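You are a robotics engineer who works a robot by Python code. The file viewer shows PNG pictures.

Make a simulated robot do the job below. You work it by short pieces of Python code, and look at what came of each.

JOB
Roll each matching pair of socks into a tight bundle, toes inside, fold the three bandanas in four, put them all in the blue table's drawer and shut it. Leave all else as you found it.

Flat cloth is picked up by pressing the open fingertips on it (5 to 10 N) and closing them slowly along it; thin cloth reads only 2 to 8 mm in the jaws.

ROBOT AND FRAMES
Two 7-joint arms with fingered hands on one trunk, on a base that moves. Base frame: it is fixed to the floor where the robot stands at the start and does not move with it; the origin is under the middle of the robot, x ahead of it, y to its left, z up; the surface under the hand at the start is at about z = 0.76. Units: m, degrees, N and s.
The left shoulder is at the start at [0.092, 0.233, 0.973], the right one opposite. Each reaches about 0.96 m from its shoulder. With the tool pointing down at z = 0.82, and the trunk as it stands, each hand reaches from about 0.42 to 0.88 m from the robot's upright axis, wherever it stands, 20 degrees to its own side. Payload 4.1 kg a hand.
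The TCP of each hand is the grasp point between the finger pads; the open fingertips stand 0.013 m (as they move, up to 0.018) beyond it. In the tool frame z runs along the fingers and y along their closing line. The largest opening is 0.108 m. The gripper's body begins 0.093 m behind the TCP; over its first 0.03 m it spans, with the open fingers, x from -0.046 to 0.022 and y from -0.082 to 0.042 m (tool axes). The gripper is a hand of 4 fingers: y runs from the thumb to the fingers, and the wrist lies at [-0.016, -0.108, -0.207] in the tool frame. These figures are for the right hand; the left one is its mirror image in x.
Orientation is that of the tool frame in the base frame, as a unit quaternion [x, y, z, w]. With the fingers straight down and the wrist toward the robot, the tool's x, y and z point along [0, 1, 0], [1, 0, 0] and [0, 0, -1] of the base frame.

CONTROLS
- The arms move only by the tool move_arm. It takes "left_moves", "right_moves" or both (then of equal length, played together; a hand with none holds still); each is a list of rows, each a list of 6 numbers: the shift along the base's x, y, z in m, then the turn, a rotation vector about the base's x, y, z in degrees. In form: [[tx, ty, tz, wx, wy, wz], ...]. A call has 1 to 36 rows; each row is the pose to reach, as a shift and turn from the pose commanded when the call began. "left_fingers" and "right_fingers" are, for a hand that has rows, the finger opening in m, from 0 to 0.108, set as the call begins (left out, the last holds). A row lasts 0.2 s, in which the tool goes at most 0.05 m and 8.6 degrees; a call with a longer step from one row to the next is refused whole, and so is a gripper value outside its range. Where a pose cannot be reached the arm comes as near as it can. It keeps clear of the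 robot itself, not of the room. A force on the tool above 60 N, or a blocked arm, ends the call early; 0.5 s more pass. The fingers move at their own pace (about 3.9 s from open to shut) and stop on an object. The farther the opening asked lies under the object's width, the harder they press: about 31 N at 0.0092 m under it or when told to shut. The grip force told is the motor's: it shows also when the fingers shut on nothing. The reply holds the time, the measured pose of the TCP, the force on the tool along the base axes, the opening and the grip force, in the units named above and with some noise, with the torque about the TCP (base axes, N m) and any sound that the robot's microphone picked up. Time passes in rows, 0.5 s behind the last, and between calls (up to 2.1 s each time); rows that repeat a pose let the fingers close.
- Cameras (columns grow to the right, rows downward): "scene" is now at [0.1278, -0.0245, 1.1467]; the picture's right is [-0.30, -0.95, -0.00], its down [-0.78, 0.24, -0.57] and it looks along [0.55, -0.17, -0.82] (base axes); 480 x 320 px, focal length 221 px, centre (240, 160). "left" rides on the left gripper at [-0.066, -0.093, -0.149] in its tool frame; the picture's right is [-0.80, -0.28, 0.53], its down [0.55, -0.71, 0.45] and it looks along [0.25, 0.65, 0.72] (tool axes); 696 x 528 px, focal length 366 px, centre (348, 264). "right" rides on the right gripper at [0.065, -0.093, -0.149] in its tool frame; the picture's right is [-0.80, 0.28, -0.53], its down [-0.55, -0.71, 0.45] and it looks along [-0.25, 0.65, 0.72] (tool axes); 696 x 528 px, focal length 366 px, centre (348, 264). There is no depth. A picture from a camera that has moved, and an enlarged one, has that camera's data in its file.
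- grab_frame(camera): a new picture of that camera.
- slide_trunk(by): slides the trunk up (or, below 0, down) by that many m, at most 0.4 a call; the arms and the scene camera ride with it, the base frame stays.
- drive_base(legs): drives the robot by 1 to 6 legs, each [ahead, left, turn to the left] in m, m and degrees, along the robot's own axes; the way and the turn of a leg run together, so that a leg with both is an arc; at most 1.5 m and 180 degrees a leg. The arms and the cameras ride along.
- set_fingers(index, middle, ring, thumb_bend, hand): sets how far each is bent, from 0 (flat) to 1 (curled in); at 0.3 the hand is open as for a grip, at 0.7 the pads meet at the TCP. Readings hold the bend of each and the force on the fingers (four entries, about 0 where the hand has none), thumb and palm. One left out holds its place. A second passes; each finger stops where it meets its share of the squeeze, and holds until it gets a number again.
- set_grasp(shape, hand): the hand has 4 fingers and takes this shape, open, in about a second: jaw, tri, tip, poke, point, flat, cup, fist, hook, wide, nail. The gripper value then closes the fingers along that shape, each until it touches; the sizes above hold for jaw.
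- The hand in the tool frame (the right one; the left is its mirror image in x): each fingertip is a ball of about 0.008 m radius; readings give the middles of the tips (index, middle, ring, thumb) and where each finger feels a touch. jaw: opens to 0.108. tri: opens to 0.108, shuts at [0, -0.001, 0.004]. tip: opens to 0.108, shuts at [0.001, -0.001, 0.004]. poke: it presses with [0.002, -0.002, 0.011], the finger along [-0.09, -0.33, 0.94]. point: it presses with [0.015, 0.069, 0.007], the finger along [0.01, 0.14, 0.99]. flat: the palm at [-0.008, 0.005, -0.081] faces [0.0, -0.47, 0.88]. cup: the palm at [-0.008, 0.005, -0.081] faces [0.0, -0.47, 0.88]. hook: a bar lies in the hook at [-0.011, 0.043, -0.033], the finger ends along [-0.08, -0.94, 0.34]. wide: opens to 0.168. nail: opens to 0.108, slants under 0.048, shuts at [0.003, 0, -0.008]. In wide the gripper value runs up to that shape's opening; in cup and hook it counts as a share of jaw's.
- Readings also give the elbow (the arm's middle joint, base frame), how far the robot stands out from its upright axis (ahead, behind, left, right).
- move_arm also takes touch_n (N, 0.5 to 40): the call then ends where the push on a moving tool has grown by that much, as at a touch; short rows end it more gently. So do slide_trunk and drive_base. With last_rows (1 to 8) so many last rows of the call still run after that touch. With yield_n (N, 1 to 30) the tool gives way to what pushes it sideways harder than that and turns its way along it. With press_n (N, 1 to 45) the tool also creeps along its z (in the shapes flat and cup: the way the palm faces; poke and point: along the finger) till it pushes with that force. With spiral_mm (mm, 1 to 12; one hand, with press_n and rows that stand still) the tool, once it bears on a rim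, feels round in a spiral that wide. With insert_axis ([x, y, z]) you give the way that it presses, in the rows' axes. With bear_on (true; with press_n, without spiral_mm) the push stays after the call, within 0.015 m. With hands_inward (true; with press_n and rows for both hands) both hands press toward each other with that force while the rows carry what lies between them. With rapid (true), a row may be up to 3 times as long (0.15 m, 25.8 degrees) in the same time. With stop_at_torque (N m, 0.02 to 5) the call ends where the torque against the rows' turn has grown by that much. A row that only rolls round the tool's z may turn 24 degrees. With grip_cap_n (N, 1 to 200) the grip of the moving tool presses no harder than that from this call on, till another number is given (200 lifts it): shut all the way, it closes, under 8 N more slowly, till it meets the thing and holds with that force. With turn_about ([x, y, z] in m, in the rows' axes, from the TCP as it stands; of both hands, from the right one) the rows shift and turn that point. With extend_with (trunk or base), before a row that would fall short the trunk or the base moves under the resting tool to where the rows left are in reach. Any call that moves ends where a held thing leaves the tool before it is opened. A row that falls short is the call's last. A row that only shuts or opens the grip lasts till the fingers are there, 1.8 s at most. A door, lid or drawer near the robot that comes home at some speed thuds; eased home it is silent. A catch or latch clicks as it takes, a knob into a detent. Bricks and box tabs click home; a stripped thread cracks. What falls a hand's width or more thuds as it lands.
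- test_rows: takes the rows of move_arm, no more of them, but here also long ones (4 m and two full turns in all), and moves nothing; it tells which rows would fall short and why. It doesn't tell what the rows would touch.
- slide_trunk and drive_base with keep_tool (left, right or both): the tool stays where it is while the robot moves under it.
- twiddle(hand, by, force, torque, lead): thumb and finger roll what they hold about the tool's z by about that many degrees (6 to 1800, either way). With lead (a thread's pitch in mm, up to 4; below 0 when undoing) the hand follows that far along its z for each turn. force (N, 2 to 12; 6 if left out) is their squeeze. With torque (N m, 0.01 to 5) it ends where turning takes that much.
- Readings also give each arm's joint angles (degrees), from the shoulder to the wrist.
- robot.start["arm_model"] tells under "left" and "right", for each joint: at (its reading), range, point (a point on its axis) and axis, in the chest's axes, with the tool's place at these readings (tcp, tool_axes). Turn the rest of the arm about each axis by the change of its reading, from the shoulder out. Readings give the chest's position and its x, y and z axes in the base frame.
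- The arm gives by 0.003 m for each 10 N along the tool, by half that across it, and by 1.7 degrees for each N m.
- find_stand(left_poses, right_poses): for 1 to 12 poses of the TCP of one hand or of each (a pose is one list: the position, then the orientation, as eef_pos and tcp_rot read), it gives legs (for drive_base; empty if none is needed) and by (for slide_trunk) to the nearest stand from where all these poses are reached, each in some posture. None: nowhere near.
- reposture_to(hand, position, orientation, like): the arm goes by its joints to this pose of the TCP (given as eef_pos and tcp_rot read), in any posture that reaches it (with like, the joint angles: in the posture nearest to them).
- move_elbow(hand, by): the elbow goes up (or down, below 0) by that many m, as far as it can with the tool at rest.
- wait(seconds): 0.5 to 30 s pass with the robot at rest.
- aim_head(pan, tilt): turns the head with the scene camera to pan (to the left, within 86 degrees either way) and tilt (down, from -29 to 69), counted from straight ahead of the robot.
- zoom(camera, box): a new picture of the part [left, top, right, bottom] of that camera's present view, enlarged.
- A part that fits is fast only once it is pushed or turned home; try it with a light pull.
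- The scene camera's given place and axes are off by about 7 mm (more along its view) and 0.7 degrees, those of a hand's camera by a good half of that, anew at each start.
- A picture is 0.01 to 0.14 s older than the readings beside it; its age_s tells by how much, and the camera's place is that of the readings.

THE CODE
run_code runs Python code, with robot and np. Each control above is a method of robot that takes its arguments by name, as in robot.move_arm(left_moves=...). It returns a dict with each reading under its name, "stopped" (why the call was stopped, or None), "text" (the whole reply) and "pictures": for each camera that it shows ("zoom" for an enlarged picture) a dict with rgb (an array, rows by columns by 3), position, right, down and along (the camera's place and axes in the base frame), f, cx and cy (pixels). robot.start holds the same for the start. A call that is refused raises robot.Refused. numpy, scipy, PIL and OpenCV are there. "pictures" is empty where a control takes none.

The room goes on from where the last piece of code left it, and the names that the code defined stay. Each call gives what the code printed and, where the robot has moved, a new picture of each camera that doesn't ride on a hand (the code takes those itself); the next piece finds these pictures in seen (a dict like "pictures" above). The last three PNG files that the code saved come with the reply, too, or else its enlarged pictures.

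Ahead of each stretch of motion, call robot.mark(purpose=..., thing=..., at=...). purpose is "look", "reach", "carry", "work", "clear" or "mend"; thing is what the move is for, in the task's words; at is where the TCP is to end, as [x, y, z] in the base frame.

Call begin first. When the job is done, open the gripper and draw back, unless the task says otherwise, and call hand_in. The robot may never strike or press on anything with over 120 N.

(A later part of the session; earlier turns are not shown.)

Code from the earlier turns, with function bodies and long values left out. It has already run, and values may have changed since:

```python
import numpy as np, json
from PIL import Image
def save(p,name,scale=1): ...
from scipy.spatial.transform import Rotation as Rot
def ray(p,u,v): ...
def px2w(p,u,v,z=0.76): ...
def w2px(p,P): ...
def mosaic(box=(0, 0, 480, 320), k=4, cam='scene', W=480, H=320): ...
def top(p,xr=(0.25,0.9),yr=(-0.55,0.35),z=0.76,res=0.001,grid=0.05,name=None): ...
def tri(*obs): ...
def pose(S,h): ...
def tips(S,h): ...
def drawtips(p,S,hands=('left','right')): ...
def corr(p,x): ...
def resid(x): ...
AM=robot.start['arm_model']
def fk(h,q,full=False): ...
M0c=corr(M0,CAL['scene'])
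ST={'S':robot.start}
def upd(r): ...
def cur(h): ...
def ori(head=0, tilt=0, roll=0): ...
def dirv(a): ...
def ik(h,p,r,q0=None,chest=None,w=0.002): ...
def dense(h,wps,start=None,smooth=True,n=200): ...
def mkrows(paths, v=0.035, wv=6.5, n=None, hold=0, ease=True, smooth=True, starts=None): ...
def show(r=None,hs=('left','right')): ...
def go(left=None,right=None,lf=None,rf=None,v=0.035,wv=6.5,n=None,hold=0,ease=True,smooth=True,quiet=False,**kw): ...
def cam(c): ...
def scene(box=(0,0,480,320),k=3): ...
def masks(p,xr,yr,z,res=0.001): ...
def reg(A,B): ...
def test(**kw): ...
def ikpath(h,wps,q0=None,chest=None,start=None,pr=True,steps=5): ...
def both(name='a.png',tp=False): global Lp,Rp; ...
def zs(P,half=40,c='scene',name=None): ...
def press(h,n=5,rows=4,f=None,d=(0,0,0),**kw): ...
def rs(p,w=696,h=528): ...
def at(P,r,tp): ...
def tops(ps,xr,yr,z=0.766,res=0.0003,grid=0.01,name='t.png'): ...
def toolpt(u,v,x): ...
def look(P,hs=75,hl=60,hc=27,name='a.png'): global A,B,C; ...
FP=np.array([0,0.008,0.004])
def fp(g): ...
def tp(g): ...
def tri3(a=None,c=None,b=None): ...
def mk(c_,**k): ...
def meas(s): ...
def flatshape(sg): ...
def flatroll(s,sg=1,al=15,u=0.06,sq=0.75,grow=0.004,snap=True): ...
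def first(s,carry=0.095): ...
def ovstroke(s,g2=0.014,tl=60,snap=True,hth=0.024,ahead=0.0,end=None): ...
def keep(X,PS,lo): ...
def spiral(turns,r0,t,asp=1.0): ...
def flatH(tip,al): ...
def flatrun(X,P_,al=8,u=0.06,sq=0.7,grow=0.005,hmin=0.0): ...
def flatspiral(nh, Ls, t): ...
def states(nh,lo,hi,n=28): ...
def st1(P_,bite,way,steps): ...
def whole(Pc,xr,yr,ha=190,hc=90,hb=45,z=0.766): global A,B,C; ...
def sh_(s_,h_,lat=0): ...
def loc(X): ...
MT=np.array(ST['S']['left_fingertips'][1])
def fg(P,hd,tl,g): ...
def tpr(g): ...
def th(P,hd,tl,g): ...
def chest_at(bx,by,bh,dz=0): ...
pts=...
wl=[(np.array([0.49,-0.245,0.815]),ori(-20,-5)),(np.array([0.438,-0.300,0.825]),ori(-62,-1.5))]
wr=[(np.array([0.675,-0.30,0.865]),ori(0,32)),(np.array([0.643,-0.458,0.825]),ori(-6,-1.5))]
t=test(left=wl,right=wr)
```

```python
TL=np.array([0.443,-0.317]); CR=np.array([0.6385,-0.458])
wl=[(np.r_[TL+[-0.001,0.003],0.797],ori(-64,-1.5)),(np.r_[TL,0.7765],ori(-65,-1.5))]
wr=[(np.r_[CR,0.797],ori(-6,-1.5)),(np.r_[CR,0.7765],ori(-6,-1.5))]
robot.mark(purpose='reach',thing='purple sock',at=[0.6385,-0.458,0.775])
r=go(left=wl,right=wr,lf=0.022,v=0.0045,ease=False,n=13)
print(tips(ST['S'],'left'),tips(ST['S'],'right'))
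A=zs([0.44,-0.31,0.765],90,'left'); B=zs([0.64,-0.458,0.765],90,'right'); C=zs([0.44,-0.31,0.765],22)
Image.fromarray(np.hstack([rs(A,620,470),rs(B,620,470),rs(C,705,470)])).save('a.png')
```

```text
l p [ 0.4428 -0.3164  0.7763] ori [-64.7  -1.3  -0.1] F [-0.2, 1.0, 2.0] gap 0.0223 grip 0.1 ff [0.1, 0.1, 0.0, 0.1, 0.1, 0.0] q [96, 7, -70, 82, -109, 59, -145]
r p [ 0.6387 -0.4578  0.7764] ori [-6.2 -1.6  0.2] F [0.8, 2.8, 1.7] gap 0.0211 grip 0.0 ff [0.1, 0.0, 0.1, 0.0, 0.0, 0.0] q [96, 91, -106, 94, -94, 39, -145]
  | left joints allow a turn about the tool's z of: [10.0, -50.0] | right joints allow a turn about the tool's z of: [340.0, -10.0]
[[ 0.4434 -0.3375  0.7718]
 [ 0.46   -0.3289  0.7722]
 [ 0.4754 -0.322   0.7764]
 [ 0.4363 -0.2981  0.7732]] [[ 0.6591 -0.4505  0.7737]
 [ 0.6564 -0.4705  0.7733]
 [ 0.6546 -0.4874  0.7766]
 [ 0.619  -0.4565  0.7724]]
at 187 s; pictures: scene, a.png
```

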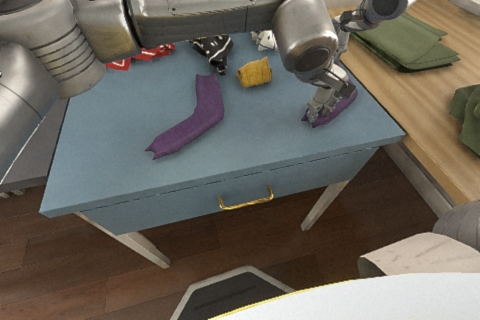

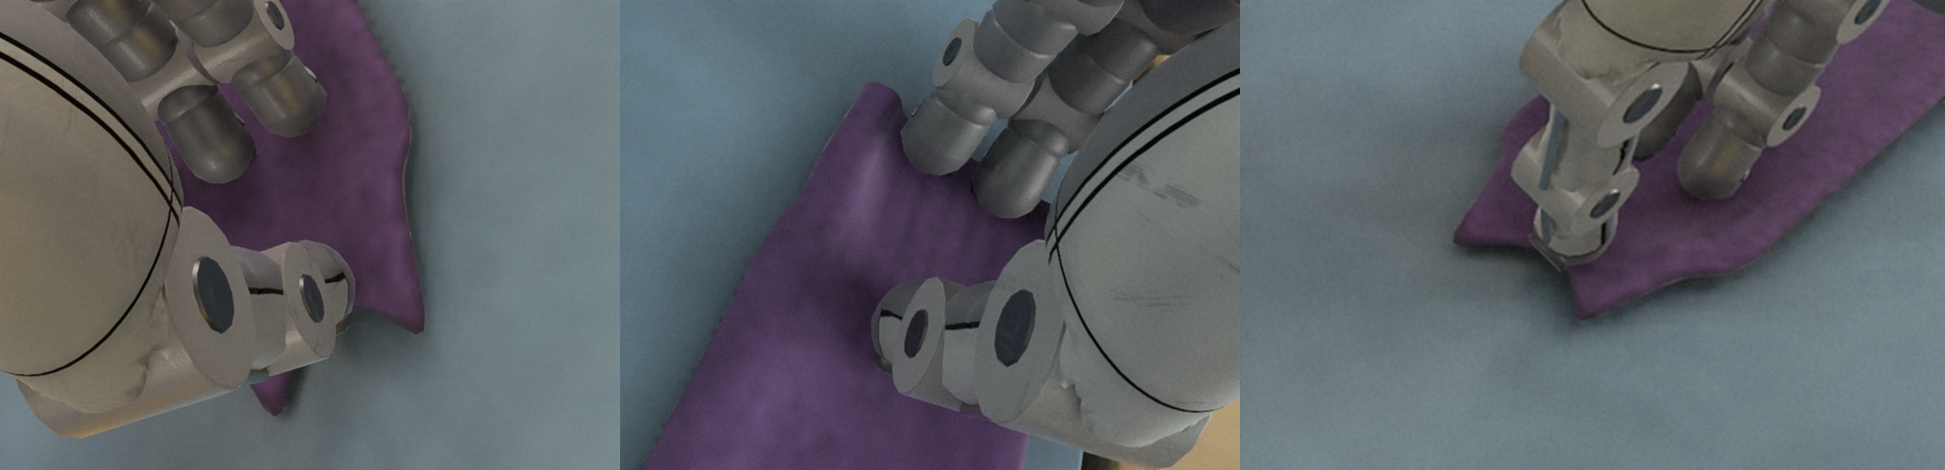

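```python
robot.mark(purpose='reach',thing='purple sock',at=[0.443,-0.317,0.774])
r=press('left',7,rows=4); 
r=press('left',7,rows=6,f=0.0,grip_cap_n=12)
robot.mark(purpose='reach',thing='purple sock',at=[0.6385,-0.458,0.774])
r=press('right',7,rows=4); 
r=press('right',7,rows=6,f=0.0,grip_cap_n=12)
A=zs([0.44,-0.31,0.765],90,'left'); B=zs([0.64,-0.458,0.765],90,'right'); C=zs([0.44,-0.31,0.765],22)
Image.fromarray(np.hstack([rs(A,620,470),rs(B,620,470),rs(C,705,470)])).save('a.png')
```

```text
l p [ 0.443  -0.3168  0.7736] ori [-64.7  -1.4   0. ] F [-1.5, 1.1, 5.2] gap 0.0224 grip 0.1 ff [0.0, 0.0, 0.1, 0.1, 0.1, 0.0] q [96, 6, -71, 82, -109, 59, -145]
  | left joints allow a turn about the tool's z of: [10.0, -50.0]
l p [ 0.443  -0.3166  0.774 ] ori [-64.7  -1.4   0. ] F [-0.5, 0.0, 8.2] gap 0.0 grip 11.5 ff [0.1, 0.1, 0.0, 0.0, 0.0, 0.0] q [96, 6, -71, 82, -109, 59, -145]
  | left joints allow a turn about the tool's z of: [10.0, -50.0]
r p [ 0.6382 -0.4573  0.7754] ori [-6.2 -1.6  0.2] F [-0.2, 3.9, 7.6] gap 0.0123 grip 0.8 ff [0.1, 0.0, 0.0, 0.0, 0.0, 0.0] q [96, 91, -106, 94, -94, 39, -145]
  | right joints allow a turn about the tool's z of: [340.0, -10.0]
r p [ 0.6387 -0.4575  0.7735] ori [-6.2 -1.8  0.1] F [0.3, 2.3, 7.2] gap 0.0059 grip 12.4 ff [0.0, 0.0, 0.0, 0.0, 0.0, 0.0] q [95, 91, -106, 94, -94, 39, -145]
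  | right joints allow a turn about the tool's z of: [340.0, -10.0]
at 195 s; pictures: scene, a.png
```

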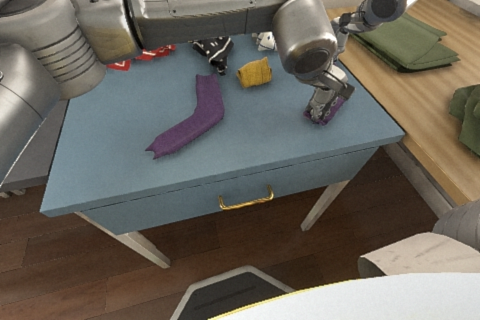

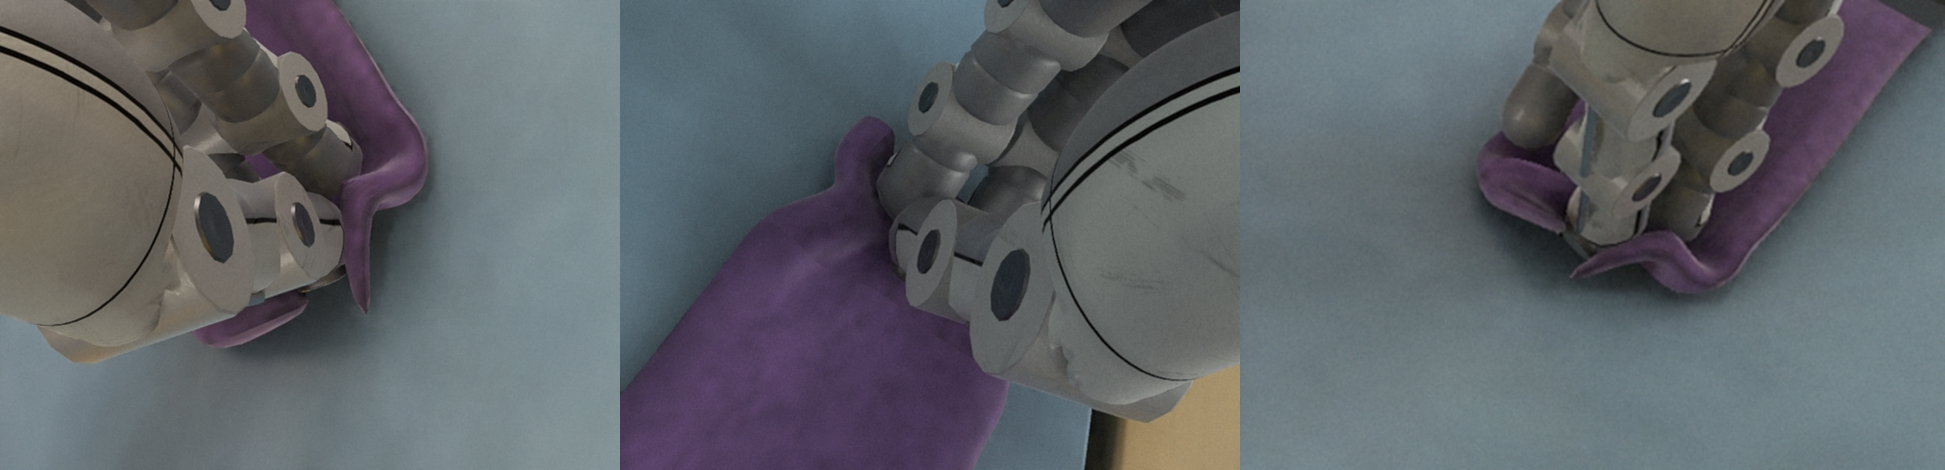

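```python
def pair(D,z,rot=0):
    return (np.r_[TL+D,z],ori(-65+rot,-1.5)),(np.r_[CR+D,z],ori(-6+rot,-1.5))
W=[pair(np.array([-0.003,-0.005]),0.81),pair(np.array([-0.015,0.03]),0.885),pair(np.array([-0.02,0.18]),0.915),pair(np.array([-0.013,0.317]),0.90,1)]
t=test(left=[w[0] for w in W]+[pair(np.array([0.016,0.358]),0.78,1)[0]],right=[w[1] for w in W]+[pair(np.array([0.016,0.358]),0.78,1)[1]])
ikpath('left',[w[0] for w in W]+[pair(np.array([0.016,0.358]),0.78,1)[0]]);
```

```text
every row is in reach
left fingertips at the last pose, as now bent (base frame): [[0.451, 0.034, 0.773], [0.469, 0.043, 0.773], [0.483, 0.052, 0.778], [0.454, 0.048, 0.773]]
right fingertips at the last pose, as now bent (base frame): [[0.662, -0.092, 0.775], [0.66, -0.111, 0.776], [0.657, -0.128, 0.778], [0.651, -0.098, 0.777]]
l [ 0.44  -0.322  0.81 ] [-65.  -1.   0.] [  98    6  -68   80 -106   61 -147] err 0.000 0.0 elb [0.46 0.12 1.01]
l [ 0.428 -0.287  0.885] [-65.  -1.   0.] [ 102   13  -63   86 -100   66 -146] err 0.000 0.0 elb [0.46 0.15 1.06]
l [ 0.423 -0.137  0.915] [-65.  -1.   0.] [  97   34  -58  108  -95   70 -146] err 0.000 0.0 elb [0.46 0.29 1.06]
l [0.43 0.   0.9 ] [-64.  -1.   0.] [  86   54  -53  121  -89   68 -155] err 0.000 0.0 elb [0.41 0.43 1.03]
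l [0.459 0.041 0.78 ] [-64.  -1.   0.] [  71   58  -59  122  -99   59 -164] err 0.000 0.0 elb [0.39 0.48 0.96]
at 195 s; pictures: scene
```

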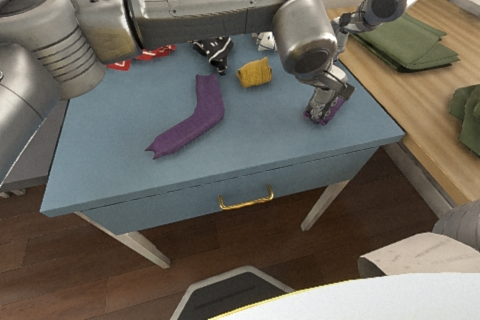

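```python
robot.mark(purpose='carry',thing='purple sock',at=[float(x) for x in W[-1][1][0]])
r=go(left=[w[0] for w in W],right=[w[1] for w in W],v=0.025)
Lp=cam('left'); Rp=cam('right'); Sp=zs([0.55,-0.07,0.81],75)
Image.fromarray(np.hstack([rs(Lp,620,470),rs(Rp,620,470),rs(Sp,705,470)])).save('a.png'); A,C,B=Lp,Rp,Sp
```

```text
STOPPED: stopped in row 4 (right hand): the held thing left the tool; the commanded pose is now the measured one
l p [ 0.4394 -0.3212  0.8139] ori [-65.2  -1.5  -0.3] F [-0.2, 0.7, 0.0] gap 0.0 grip 12.1 ff [0.0, 0.0, 0.1, 0.0, 0.0, 0.0] q [99, 7, -68, 82, -106, 61, -146]
r p [ 0.6354 -0.4624  0.8134] ori [-6.2 -1.5  0.1] F [-1.1, 1.0, -1.2] gap 0.0 grip 7.5 ff [0.1, 0.0, 0.1, 0.0, 0.1, 0.0] q [98, 93, -104, 94, -91, 44, -149]
  | left joints allow a turn about the tool's z of: [10.0, -50.0] | right joints allow a turn about the tool's z of: [340.0, -10.0] | stopped in row 4 (right hand): the held thing left the tool; the commanded pose is now the measured one
at 196 s; pictures: scene, a.png
```

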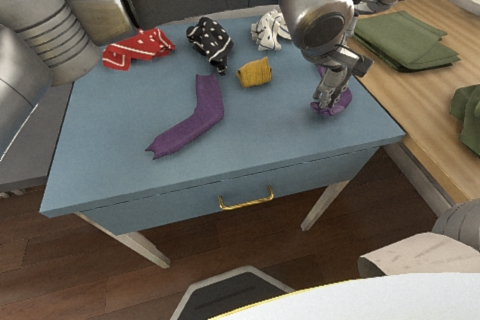

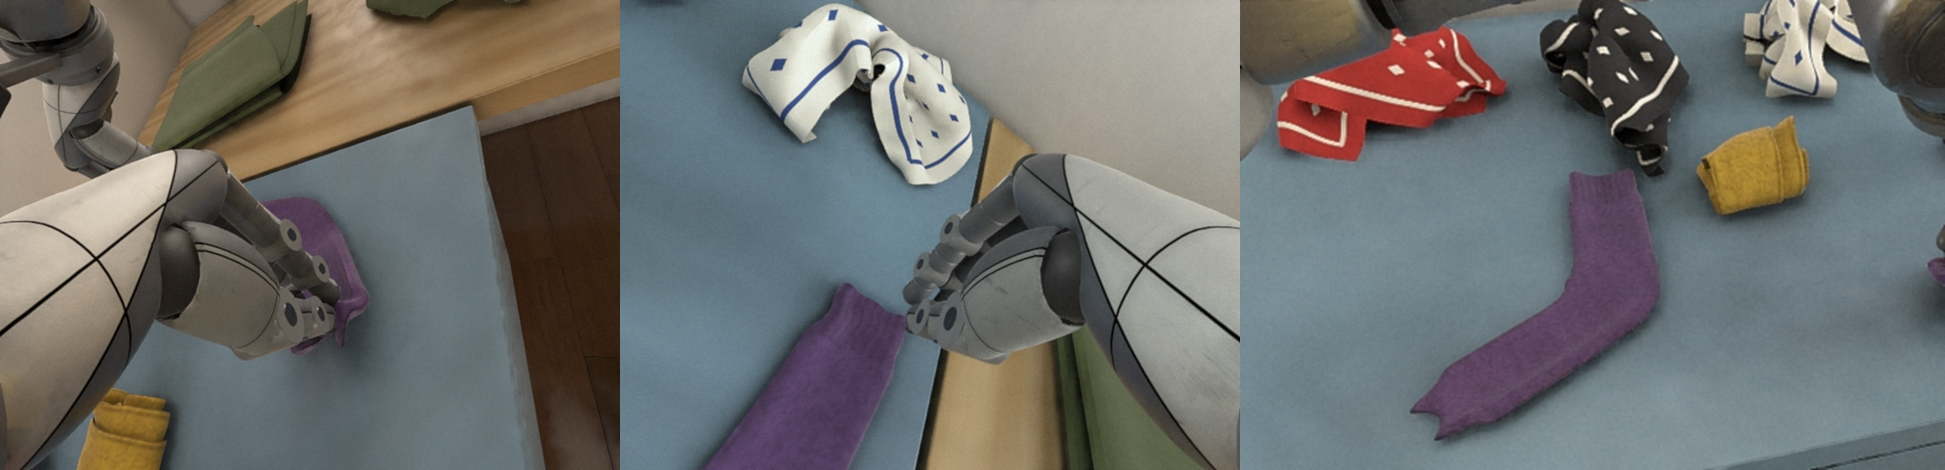

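```python
Rz=zs([0.63,-0.455,0.763],110,'right')
tops([Rz,Lp],(0.54,0.70),(-0.52,-0.40),z=0.763,res=0.00025,grid=0.01)
```

```text
at 196 s; pictures: t.png
```

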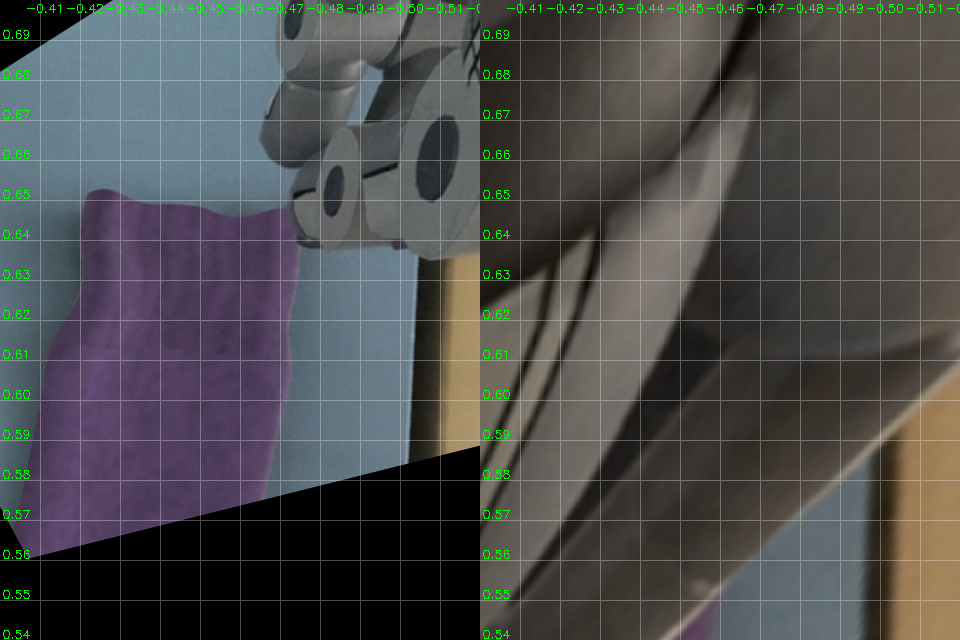

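```python
CR2=np.array([0.616,-0.4435])
robot.mark(purpose='mend',thing='purple sock',at=[0.616,-0.4435,0.774])
r=go(right=[(np.r_[CR2+[0.003,-0.003],0.795],ori(-9,-1.5)),(np.r_[CR2,0.7745],ori(-10,-1.5))],rf=0.030,n=9,ease=False)
r=press('right',7,rows=2,f=0.030)
r=press('right',7,rows=8,f=0.0,grip_cap_n=15)
zs([0.62,-0.445,0.765],90,'right',name='a.png');
```

```text
r p [ 0.616  -0.4436  0.7754] ori [-10.   -1.4  -0.1] F [-0.3, 2.0, 2.4] gap 0.03 grip 0.0 ff [0.0, 0.0, 0.0, 0.0, 0.0, 0.1] q [96, 93, -104, 101, -102, 44, -133]
  | right joints allow a turn about the tool's z of: [330.0, -20.0]
r p [ 0.6158 -0.4433  0.7756] ori [-9.9 -1.2 -0.1] F [-0.8, 0.7, 8.3] gap 0.029 grip 0.1 ff [0.1, 0.0, 0.0, 0.0, 0.0, 0.0] q [96, 92, -104, 100, -102, 44, -134]
  | right joints allow a turn about the tool's z of: [330.0, -20.0]
r p [ 0.6156 -0.4431  0.7758] ori [-9.9 -1.4  0. ] F [-1.1, 0.7, 8.3] gap 0.0 grip 14.6 ff [0.0, 0.0, 0.0, 0.0, 0.1, 0.0] q [96, 93, -104, 100, -102, 44, -134]
  | right joints allow a turn about the tool's z of: [330.0, -20.0]
at 203 s; pictures: scene, a.png
```

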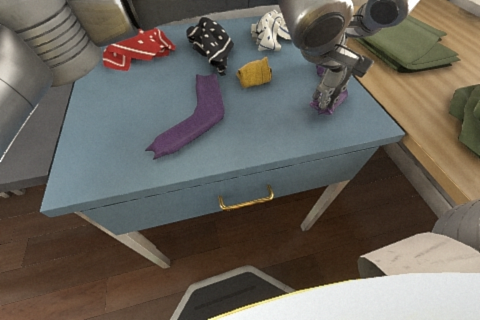

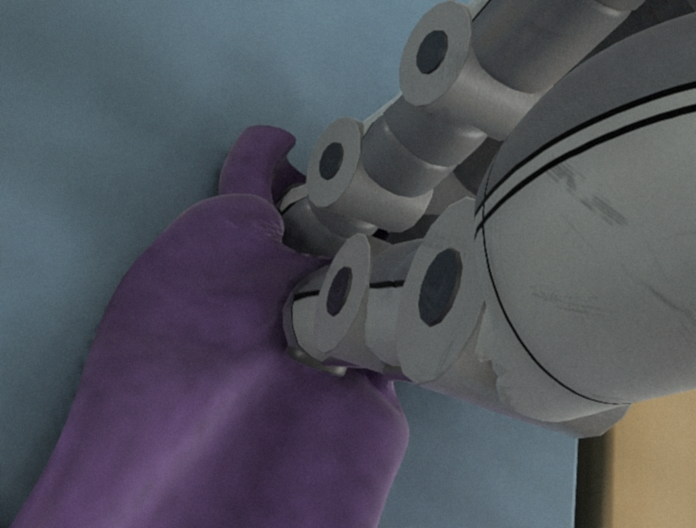

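```python
LF=np.array([0.4635,0.030]); RF=np.array([0.633,-0.095])
nrm=np.array([-0.593,-0.805])
def pair2(D,z): return (np.r_[LF+D,z],ori(-64,-1.5)),(np.r_[RF+D,z],ori(-6,-1.5))
W=[((np.array([0.44,-0.322,0.825]),ori(-65,-1.5)),(np.array([0.614,-0.445,0.808]),ori(-9,-1.5))),
   pair2(np.array([-0.032,-0.32]),0.885),pair2(np.array([-0.034,-0.17]),0.91),pair2(nrm*0.05,0.895)]
robot.mark(purpose='carry',thing='purple sock',at=[float(x) for x in W[-1][1][0]])
r=go(left=[w[0] for w in W],right=[w[1] for w in W],v=0.025)
Lp=cam('left'); Rp=cam('right'); Sp=zs([0.55,-0.07,0.81],75)
Image.fromarray(np.hstack([rs(Rp,620,470),rs(Lp,620,470),rs(Sp,705,470)])).save('a.png'); A,C,B=Rp,Lp,Sp
```

```text
l p [ 0.4341 -0.0101  0.8949] ori [-64.2  -1.3   0.1] F [-0.6, 0.1, 1.0] gap 0.0 grip 11.7 ff [0.0, 0.0, 0.0, 0.0, 0.0, 0.0] q [87, 52, -54, 120, -90, 68, -154]
r p [ 0.6038 -0.1352  0.8921] ori [-6.2 -1.7  0. ] F [-0.2, 1.4, -0.8] gap 0.0 grip 15.4 ff [0.0, 0.0, 0.0, 0.0, 0.1, 0.1] q [114, 63, -94, 108, -101, 70, -102]
  | left joints allow a turn about the tool's z of: [10.0, -120.0] | right joints allow a turn about the tool's z of: [310.0, -50.0]
at 208 s; pictures: scene, a.png
```

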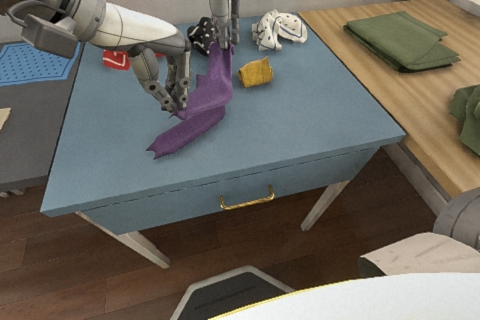

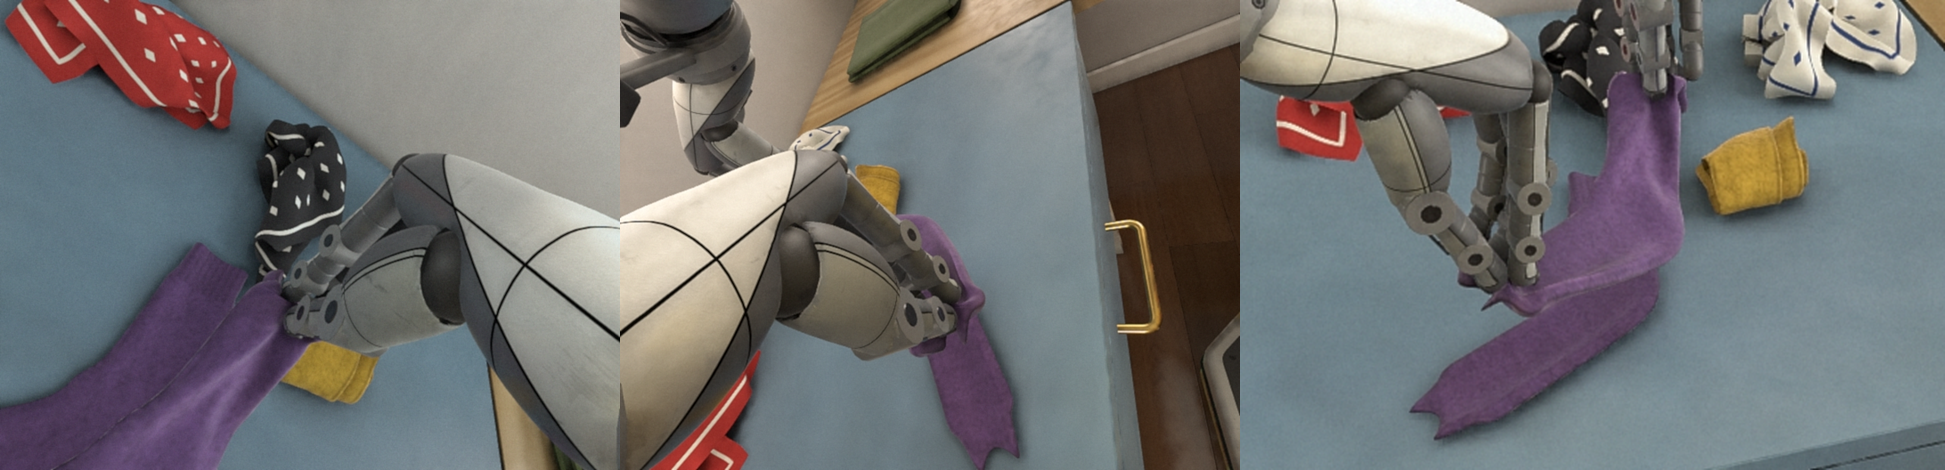

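```python
look(np.array([0.50,-0.10,0.82]),hs=200,hl=110,hc=45)
print(tri((C,0,0),(B,0,0)) if 0 else '')
top(M0c,xr=(0.40,0.72),yr=(-0.18,0.12),z=0.763,res=0.0005,grid=0.02,name='t.png');
```

```text
at 210 s; pictures: a.png, t.png
```

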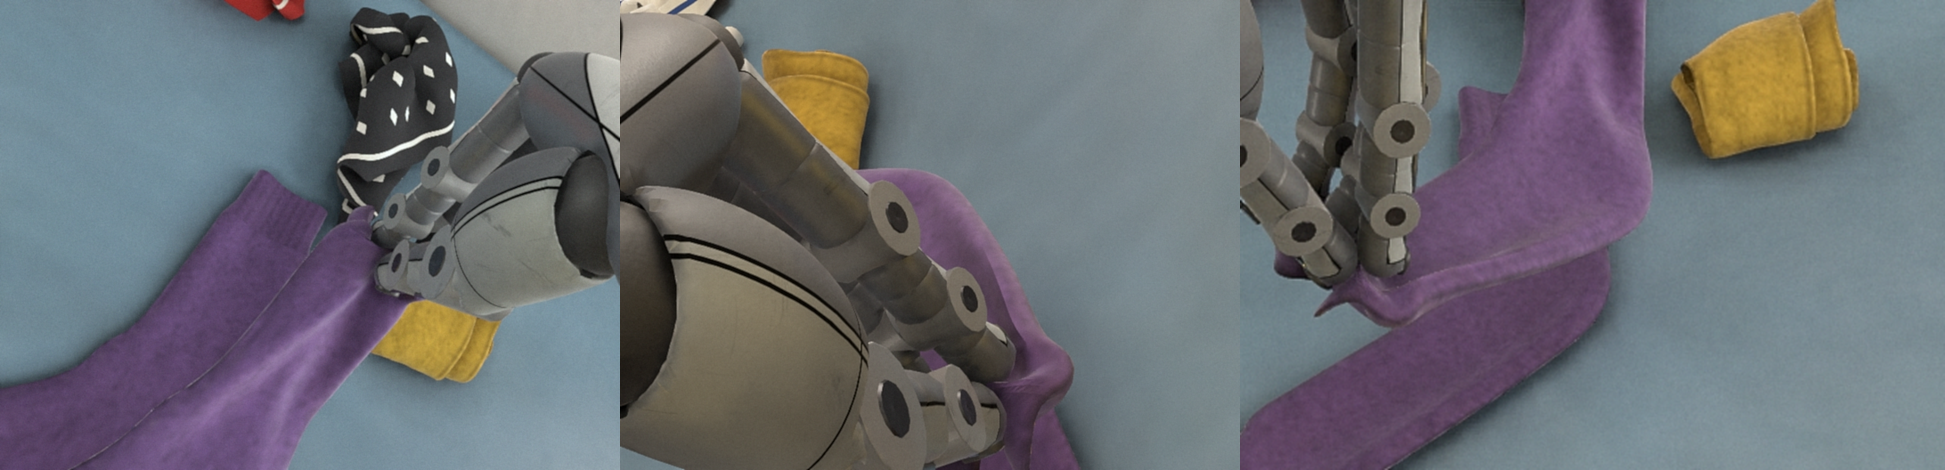

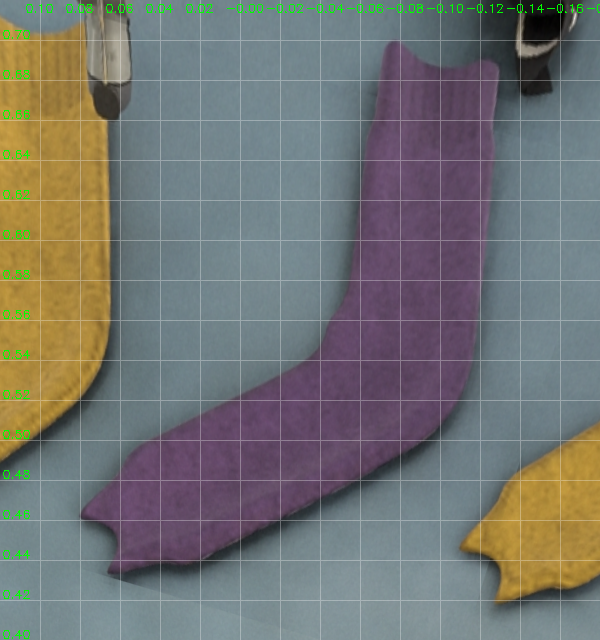

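```python
for c,b in [((950,180),(1645,220)),((935,172),(1652,195)),((975,205),(1625,236))]:
    print(tri3(c=c,b=b))
Sp=scene((120,40,300,180))
tops([Sp,Rp,Lp],(0.40,0.72),(-0.18,0.12),z=0.763,res=0.0005,grid=0.02)
```

```text
(array([ 0.4884, -0.1189,  0.83  ]), [0.0022, 0.0022])
(array([ 0.4949, -0.1232,  0.8342]), [0.0039, 0.0039])
(array([ 0.4773, -0.1064,  0.8308]), [0.0048, 0.0048])
at 212 s; pictures: t.png
```

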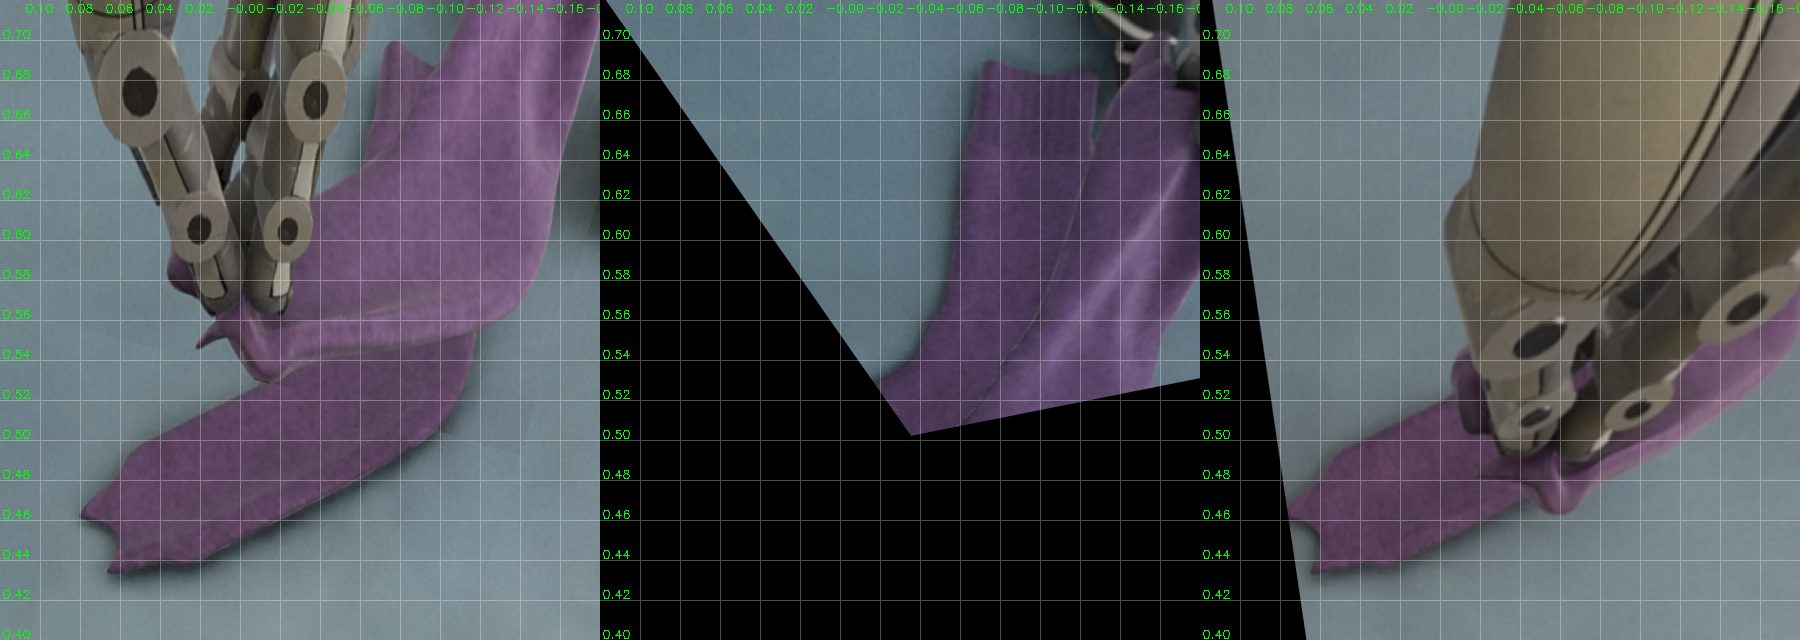

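```python
tv=np.array([0.805,-0.593])
W=[pair2(nrm*0.025+tv*0.007,0.845),pair2(nrm*0.017+tv*0.007,0.825),pair2(nrm*0.008+tv*0.005,0.805)]
robot.mark(purpose='carry',thing='purple sock',at=[float(x) for x in W[-1][1][0]])
r=go(left=[w[0] for w in W],right=[w[1] for w in W],v=0.018)
Lp=cam('left'); Rp=cam('right'); Sp=scene((120,40,300,180))
tops([Sp,Rp,Lp],(0.40,0.72),(-0.18,0.12),z=0.766,res=0.0005,grid=0.02)
look(np.array([0.52,-0.08,0.78]),hs=220,hl=150,hc=45)
```

```text
l p [0.4624 0.0206 0.8054] ori [-63.8  -1.9   0. ] F [-1.2, 0.4, 1.6] gap 0.0 grip 11.3 ff [0.1, 0.0, 0.0, 0.0, 0.0, 0.0] q [76, 56, -58, 121, -98, 61, -160]
r p [ 0.6315 -0.1053  0.8048] ori [-6.2 -1.7  0. ] F [0.2, 2.1, 1.2] gap 0.0 grip 15.1 ff [0.1, 0.0, 0.1, 0.0, 0.0, 0.0] q [108, 54, -98, 104, -110, 66, -94]
  | left joints allow a turn about the tool's z of: [0.0, -110.0] | right joints allow a turn about the tool's z of: [310.0, -50.0]
at 215 s; pictures: scene, t.png, a.png
```

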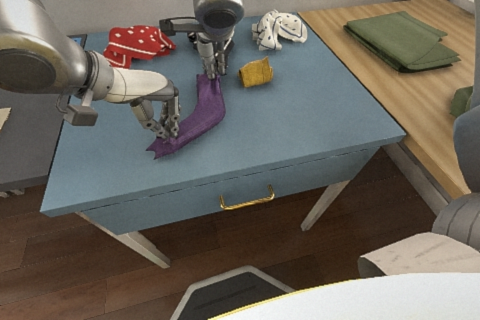

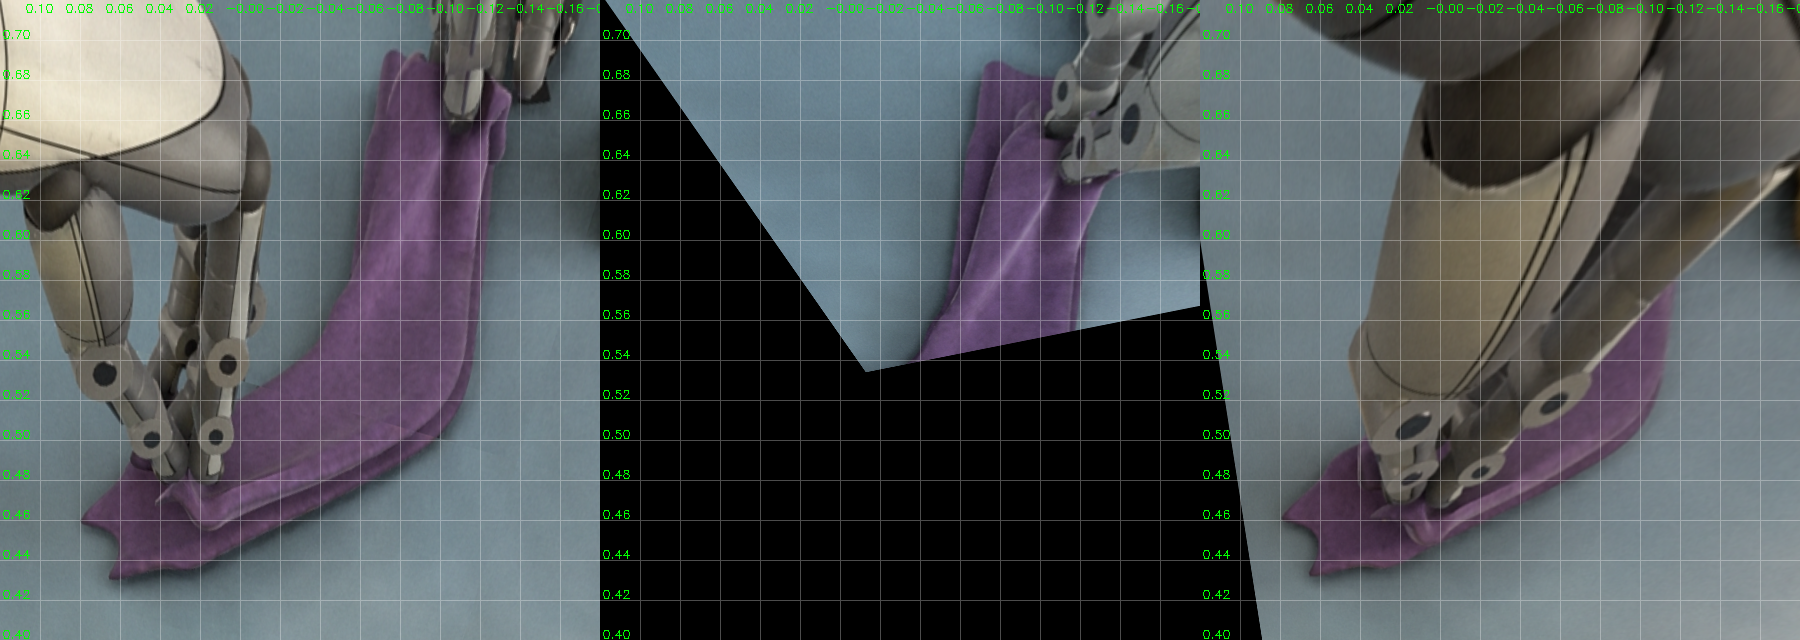

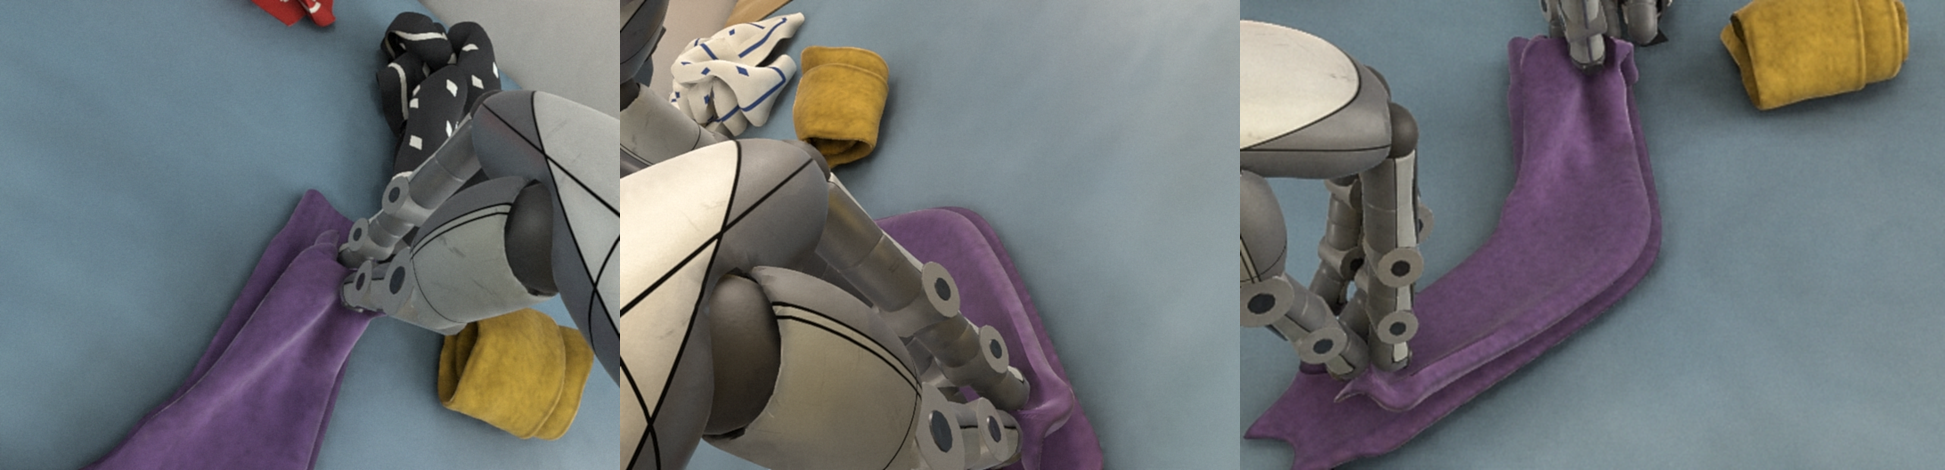

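```python
W=[pair2(nrm*0.004+tv*0.003,0.792),pair2(nrm*0.002+tv*0.002,0.783)]
robot.mark(purpose='carry',thing='purple sock',at=[float(x) for x in W[-1][1][0]])
r=go(left=[w[0] for w in W],right=[w[1] for w in W],v=0.012,ease=False,quiet=True)
pl,rl=cur('left'); pr,rr=cur('right')
robot.mark(purpose='clear',thing='purple sock',at=[float(x) for x in pr+dirv(-6)*0.017])
r=go(left=[(pl-dirv(-64)*0.017,rl)],right=[(pr+dirv(-6)*0.017,rr)],lf=0.036,rf=0.036,n=7,ease=False)
A=zs([0.46,0.04,0.77],100,'left'); B=zs([0.65,-0.1,0.77],100,'right'); C=zs([0.46,0.04,0.77],25)
Image.fromarray(np.hstack([rs(A,620,470),rs(B,620,470),rs(C,705,470)])).save('a.png')
```

```text
l p [0.4566 0.0423 0.7822] ori [-63.8  -1.3  -0.1] F [-0.4, -1.1, 0.8] gap 0.0357 grip 0.0 ff [0.0, 0.0, 0.0, 0.0, 0.0, 0.0] q [72, 58, -59, 123, -99, 60, -162]
r p [ 0.6505 -0.0989  0.7822] ori [-5.7 -1.3 -0.1] F [-1.7, 2.3, 0.0] gap 0.0351 grip 0.1 ff [0.1, 0.0, 0.0, 0.1, 0.0, 0.1] q [105, 51, -98, 100, -111, 64, -95]
  | left joints allow a turn about the tool's z of: [0.0, -130.0] | right joints allow a turn about the tool's z of: [320.0, -50.0]
at 218 s; pictures: scene, a.png
```

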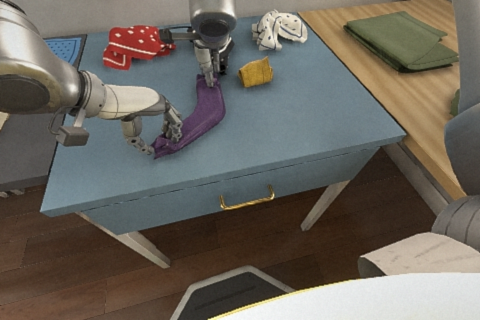

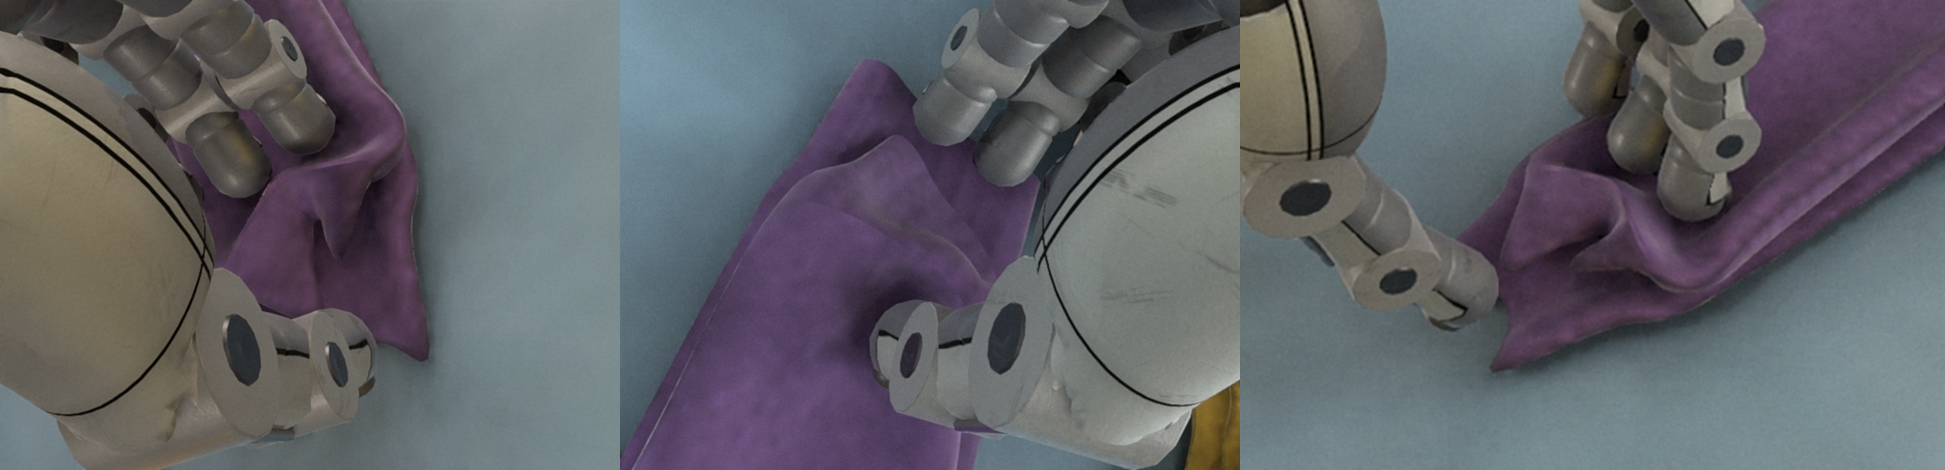

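```python
qL=ST['S']['left_joint angles']
for hd in(-35,-50,-64,-80):
    for tl in(-7,10,25):
        p,r=at([0.462,0.035,0.778],ori(hd,tl),MT); q,e,ea=ik('left',p,r,qL)
        el=fk('left',q,True)[2][3]+np.array(ST['S']['chest position'])
        t=robot.test_rows(left_moves=[[0,0,0.05,0,0,0],list(p-cur('left')[0])+list((r*cur('left')[1].inv()).as_rotvec(degrees=True))])
        print(hd,tl,np.round(p,3),np.round(q).astype(int),'%.3f'%e,np.round(el,2),t['text'][:70].split('\n')[0])
```

```text
-35 -7 [0.364 0.09  0.743] [  42   44  -26  142 -123   97 -139] 0.035 [0.34 0.46 0.78] left hand would fall short: row 2 (row 2: joint 4 at its end (1 is at 
-35 10 [0.36  0.093 0.777] [  79   58  -59  141 -104   83 -114] 0.000 [0.4  0.47 1.  ] every row is in reach
-35 25 [0.363 0.091 0.807] [  88   55  -67  129  -88   85 -122] 0.000 [0.41 0.44 1.04] every row is in reach
-50 -7 [0.382 0.113 0.743] [  28   44  -12  142 -116   91 -164] 0.007 [0.27 0.48 0.73] every row is in reach
-50 10 [0.378 0.117 0.777] [  75   67  -59  137  -98   71 -141] 0.000 [0.36 0.51 1.  ] every row is in reach
-50 25 [0.381 0.114 0.807] [  85   59  -65  127  -86   83 -144] 0.000 [0.4  0.46 1.03] every row is in reach
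-64 -7 [0.403 0.13  0.743] [  72   81  -77  135  -99   34 -170] 0.000 [0.28 0.57 1.02] every row is in reach
-64 10 [0.401 0.135 0.777] [  71   70  -59  131  -90   66 -167] 0.000 [0.33 0.53 0.99] every row is in reach
-64 25 [0.402 0.132 0.807] [  82   61  -63  123  -84   82 -164] 0.000 [0.39 0.48 1.02] every row is in reach
-80 -7 [0.431 0.143 0.743] [ 130   59 -145  127 -144  -14 -119] 0.000 [0.33 0.41 1.23] left hand would fall short: row 2 (row 2: joint 7 at its end (1 is at 
-80 10 [0.431 0.148 0.777] [ 131   59 -139  132  -90   14 -170] 0.037 [0.33 0.41 1.23] left hand would fall short: row 2 (row 2: joint 7 at its end (1 is at 
-80 25 [0.431 0.144 0.807] [  70   50  -45  123  -90  100 -170] 0.036 [0.41 0.44 0.94] left hand would fall short: row 2 (row 2: joint 7 at its end (1 is at
at 218 s; pictures: scene
```

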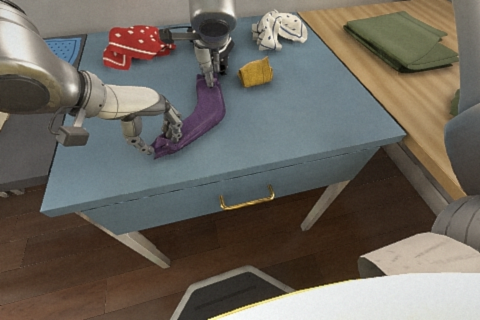

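```python
HD=-64; d=dirv(HD); O=np.array([0.449,0.062,0.760])
pl,rl=cur('left'); pr,rr=cur('right')
wl=[(pl+[-0.004,0.008,0.025],rl),(np.array([0.455,0.16,0.85]),ori(-60,3)),(np.array([0.46,0.29,0.865]),ori(-52,8)),(np.array([0.46,0.31,0.865]),ori(-50,10))]
wr=[(pr+[0.002,0,0.025],rr),(np.array([0.61,-0.075,0.83]),ori(-18,-2)),(np.array([0.51,-0.005,0.83]),ori(-48,-3)),(sh_(0.025,0.045),ori(-64,-4))]
t=test(left=wl,right=wr)
ikpath('left',wl); ikpath('right',wr);
```

```text
left hand would fall short: row 2, 3, 4 (row 2: joint 7 at its end (1 is at the shoulder); short by 0.031 m and 1.0 degrees; another posture of the arm reaches the last pose; with extend_with the robot looks for a place from which the rows are in reach)
left fingertips at the last pose, as now bent (base frame): [[0.469, 0.285, 0.856], [0.483, 0.297, 0.857], [0.497, 0.307, 0.861], [0.444, 0.332, 0.867]]
right fingertips at the last pose, as now bent (base frame): [[0.48, 0.019, 0.803], [0.463, 0.012, 0.802], [0.447, 0.004, 0.807], [0.447, 0.061, 0.801]]
l [0.4526 0.0503 0.8072] [-64.  -1.  -0.] [  74   60  -57  123  -95   61 -163] err 0.000 0.0 elb [0.38 0.49 0.98]
l [0.455 0.16  0.85 ] [-60.   3.   0.] [  56   62  -26  123  -90   85 -170] err 0.011 2.3 elb [0.34 0.53 0.91]
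l [0.46  0.29  0.865] [-52.   8.  -0.] [  45   62   -4  121  -90  106 -170] err 0.039 7.0 elb [0.3  0.55 0.88]
l [0.46  0.31  0.865] [-50.  10.  -0.] [  44   64   -3  120  -90  107 -170] err 0.042 7.4 elb [0.29 0.55 0.88]
r [ 0.6525 -0.0989  0.8072] [-6. -1. -0.] [ 106   52  -97   99 -108   65  -98] err 0.000 0.0 elb [ 0.41 -0.39  1.13]
r [ 0.61  -0.075  0.83 ] [-18.  -2.   0.] [ 112   48  -97  103 -106   77  -81] err 0.000 0.0 elb [ 0.41 -0.35  1.15]
r [ 0.51  -0.005  0.83 ] [-48.  -3.   0.] [117  30 -95 102 -90  98 -42] err 0.000 0.0 elb [ 0.43 -0.23  1.17]
r [0.46   0.0395 0.805 ] [-64.  -4.   0.] [117  19 -96  96 -80 104 -23] err 0.000 0.0 elb [ 0.43 -0.16  1.14]
at 218 s; pictures: scene
```

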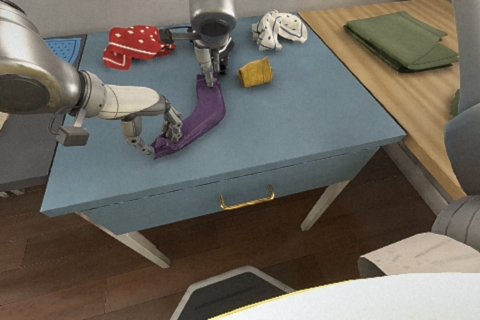

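```python
wl=[(pl+[-0.004,0.008,0.025],rl),(np.array([0.45,0.15,0.85]),ori(-48,3)),(np.array([0.44,0.28,0.865]),ori(-32,8)),(np.array([0.435,0.31,0.865]),ori(-29,10))]
t=test(left=wl,right=wr)
if 'every row' in t['text']:
    robot.mark(purpose='reach',thing='purple socks',at=[float(x) for x in wr[-1][0]])
    r=go(left=wl,right=wr,rf=0.027)
    r=upd(robot.set_grasp(shape='flat',hand='left'))
    whole(sh_(0.03,0.005),(0.40,0.54),(-0.04,0.10),ha=110,hc=50,hb=22)
```

```text
every row is in reach
left fingertips at the last pose, as now bent (base frame): [[0.452, 0.29, 0.856], [0.461, 0.306, 0.857], [0.47, 0.321, 0.861], [0.412, 0.325, 0.867]]
right fingertips at the last pose, as now bent (base frame): [[0.48, 0.019, 0.803], [0.463, 0.012, 0.802], [0.447, 0.004, 0.807], [0.447, 0.061, 0.801]]
l p [0.4353 0.3101 0.8652] ori [-29.6   9.9  -0.4] F [-1.3, 1.4, 0.4] gap 0.0357 grip 0.1 ff [0.0, 0.0, 0.0, 0.0, 0.0, 0.0] q [65, 102, -50, 124, -76, 66, -168]
r p [0.4602 0.04   0.8061] ori [-64.   -4.2  -0. ] F [-1.1, 0.9, 1.2] gap 0.027 grip 0.1 ff [0.0, 0.0, 0.0, 0.0, 0.1, 0.0] q [123, 18, -102, 96, -76, 98, -24]
  | left joints allow a turn about the tool's z of: [0.0, -50.0] | right joints allow a turn about the tool's z of: [280.0, -140.0]
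at 222 s; pictures: scene, a.png, t.png
```

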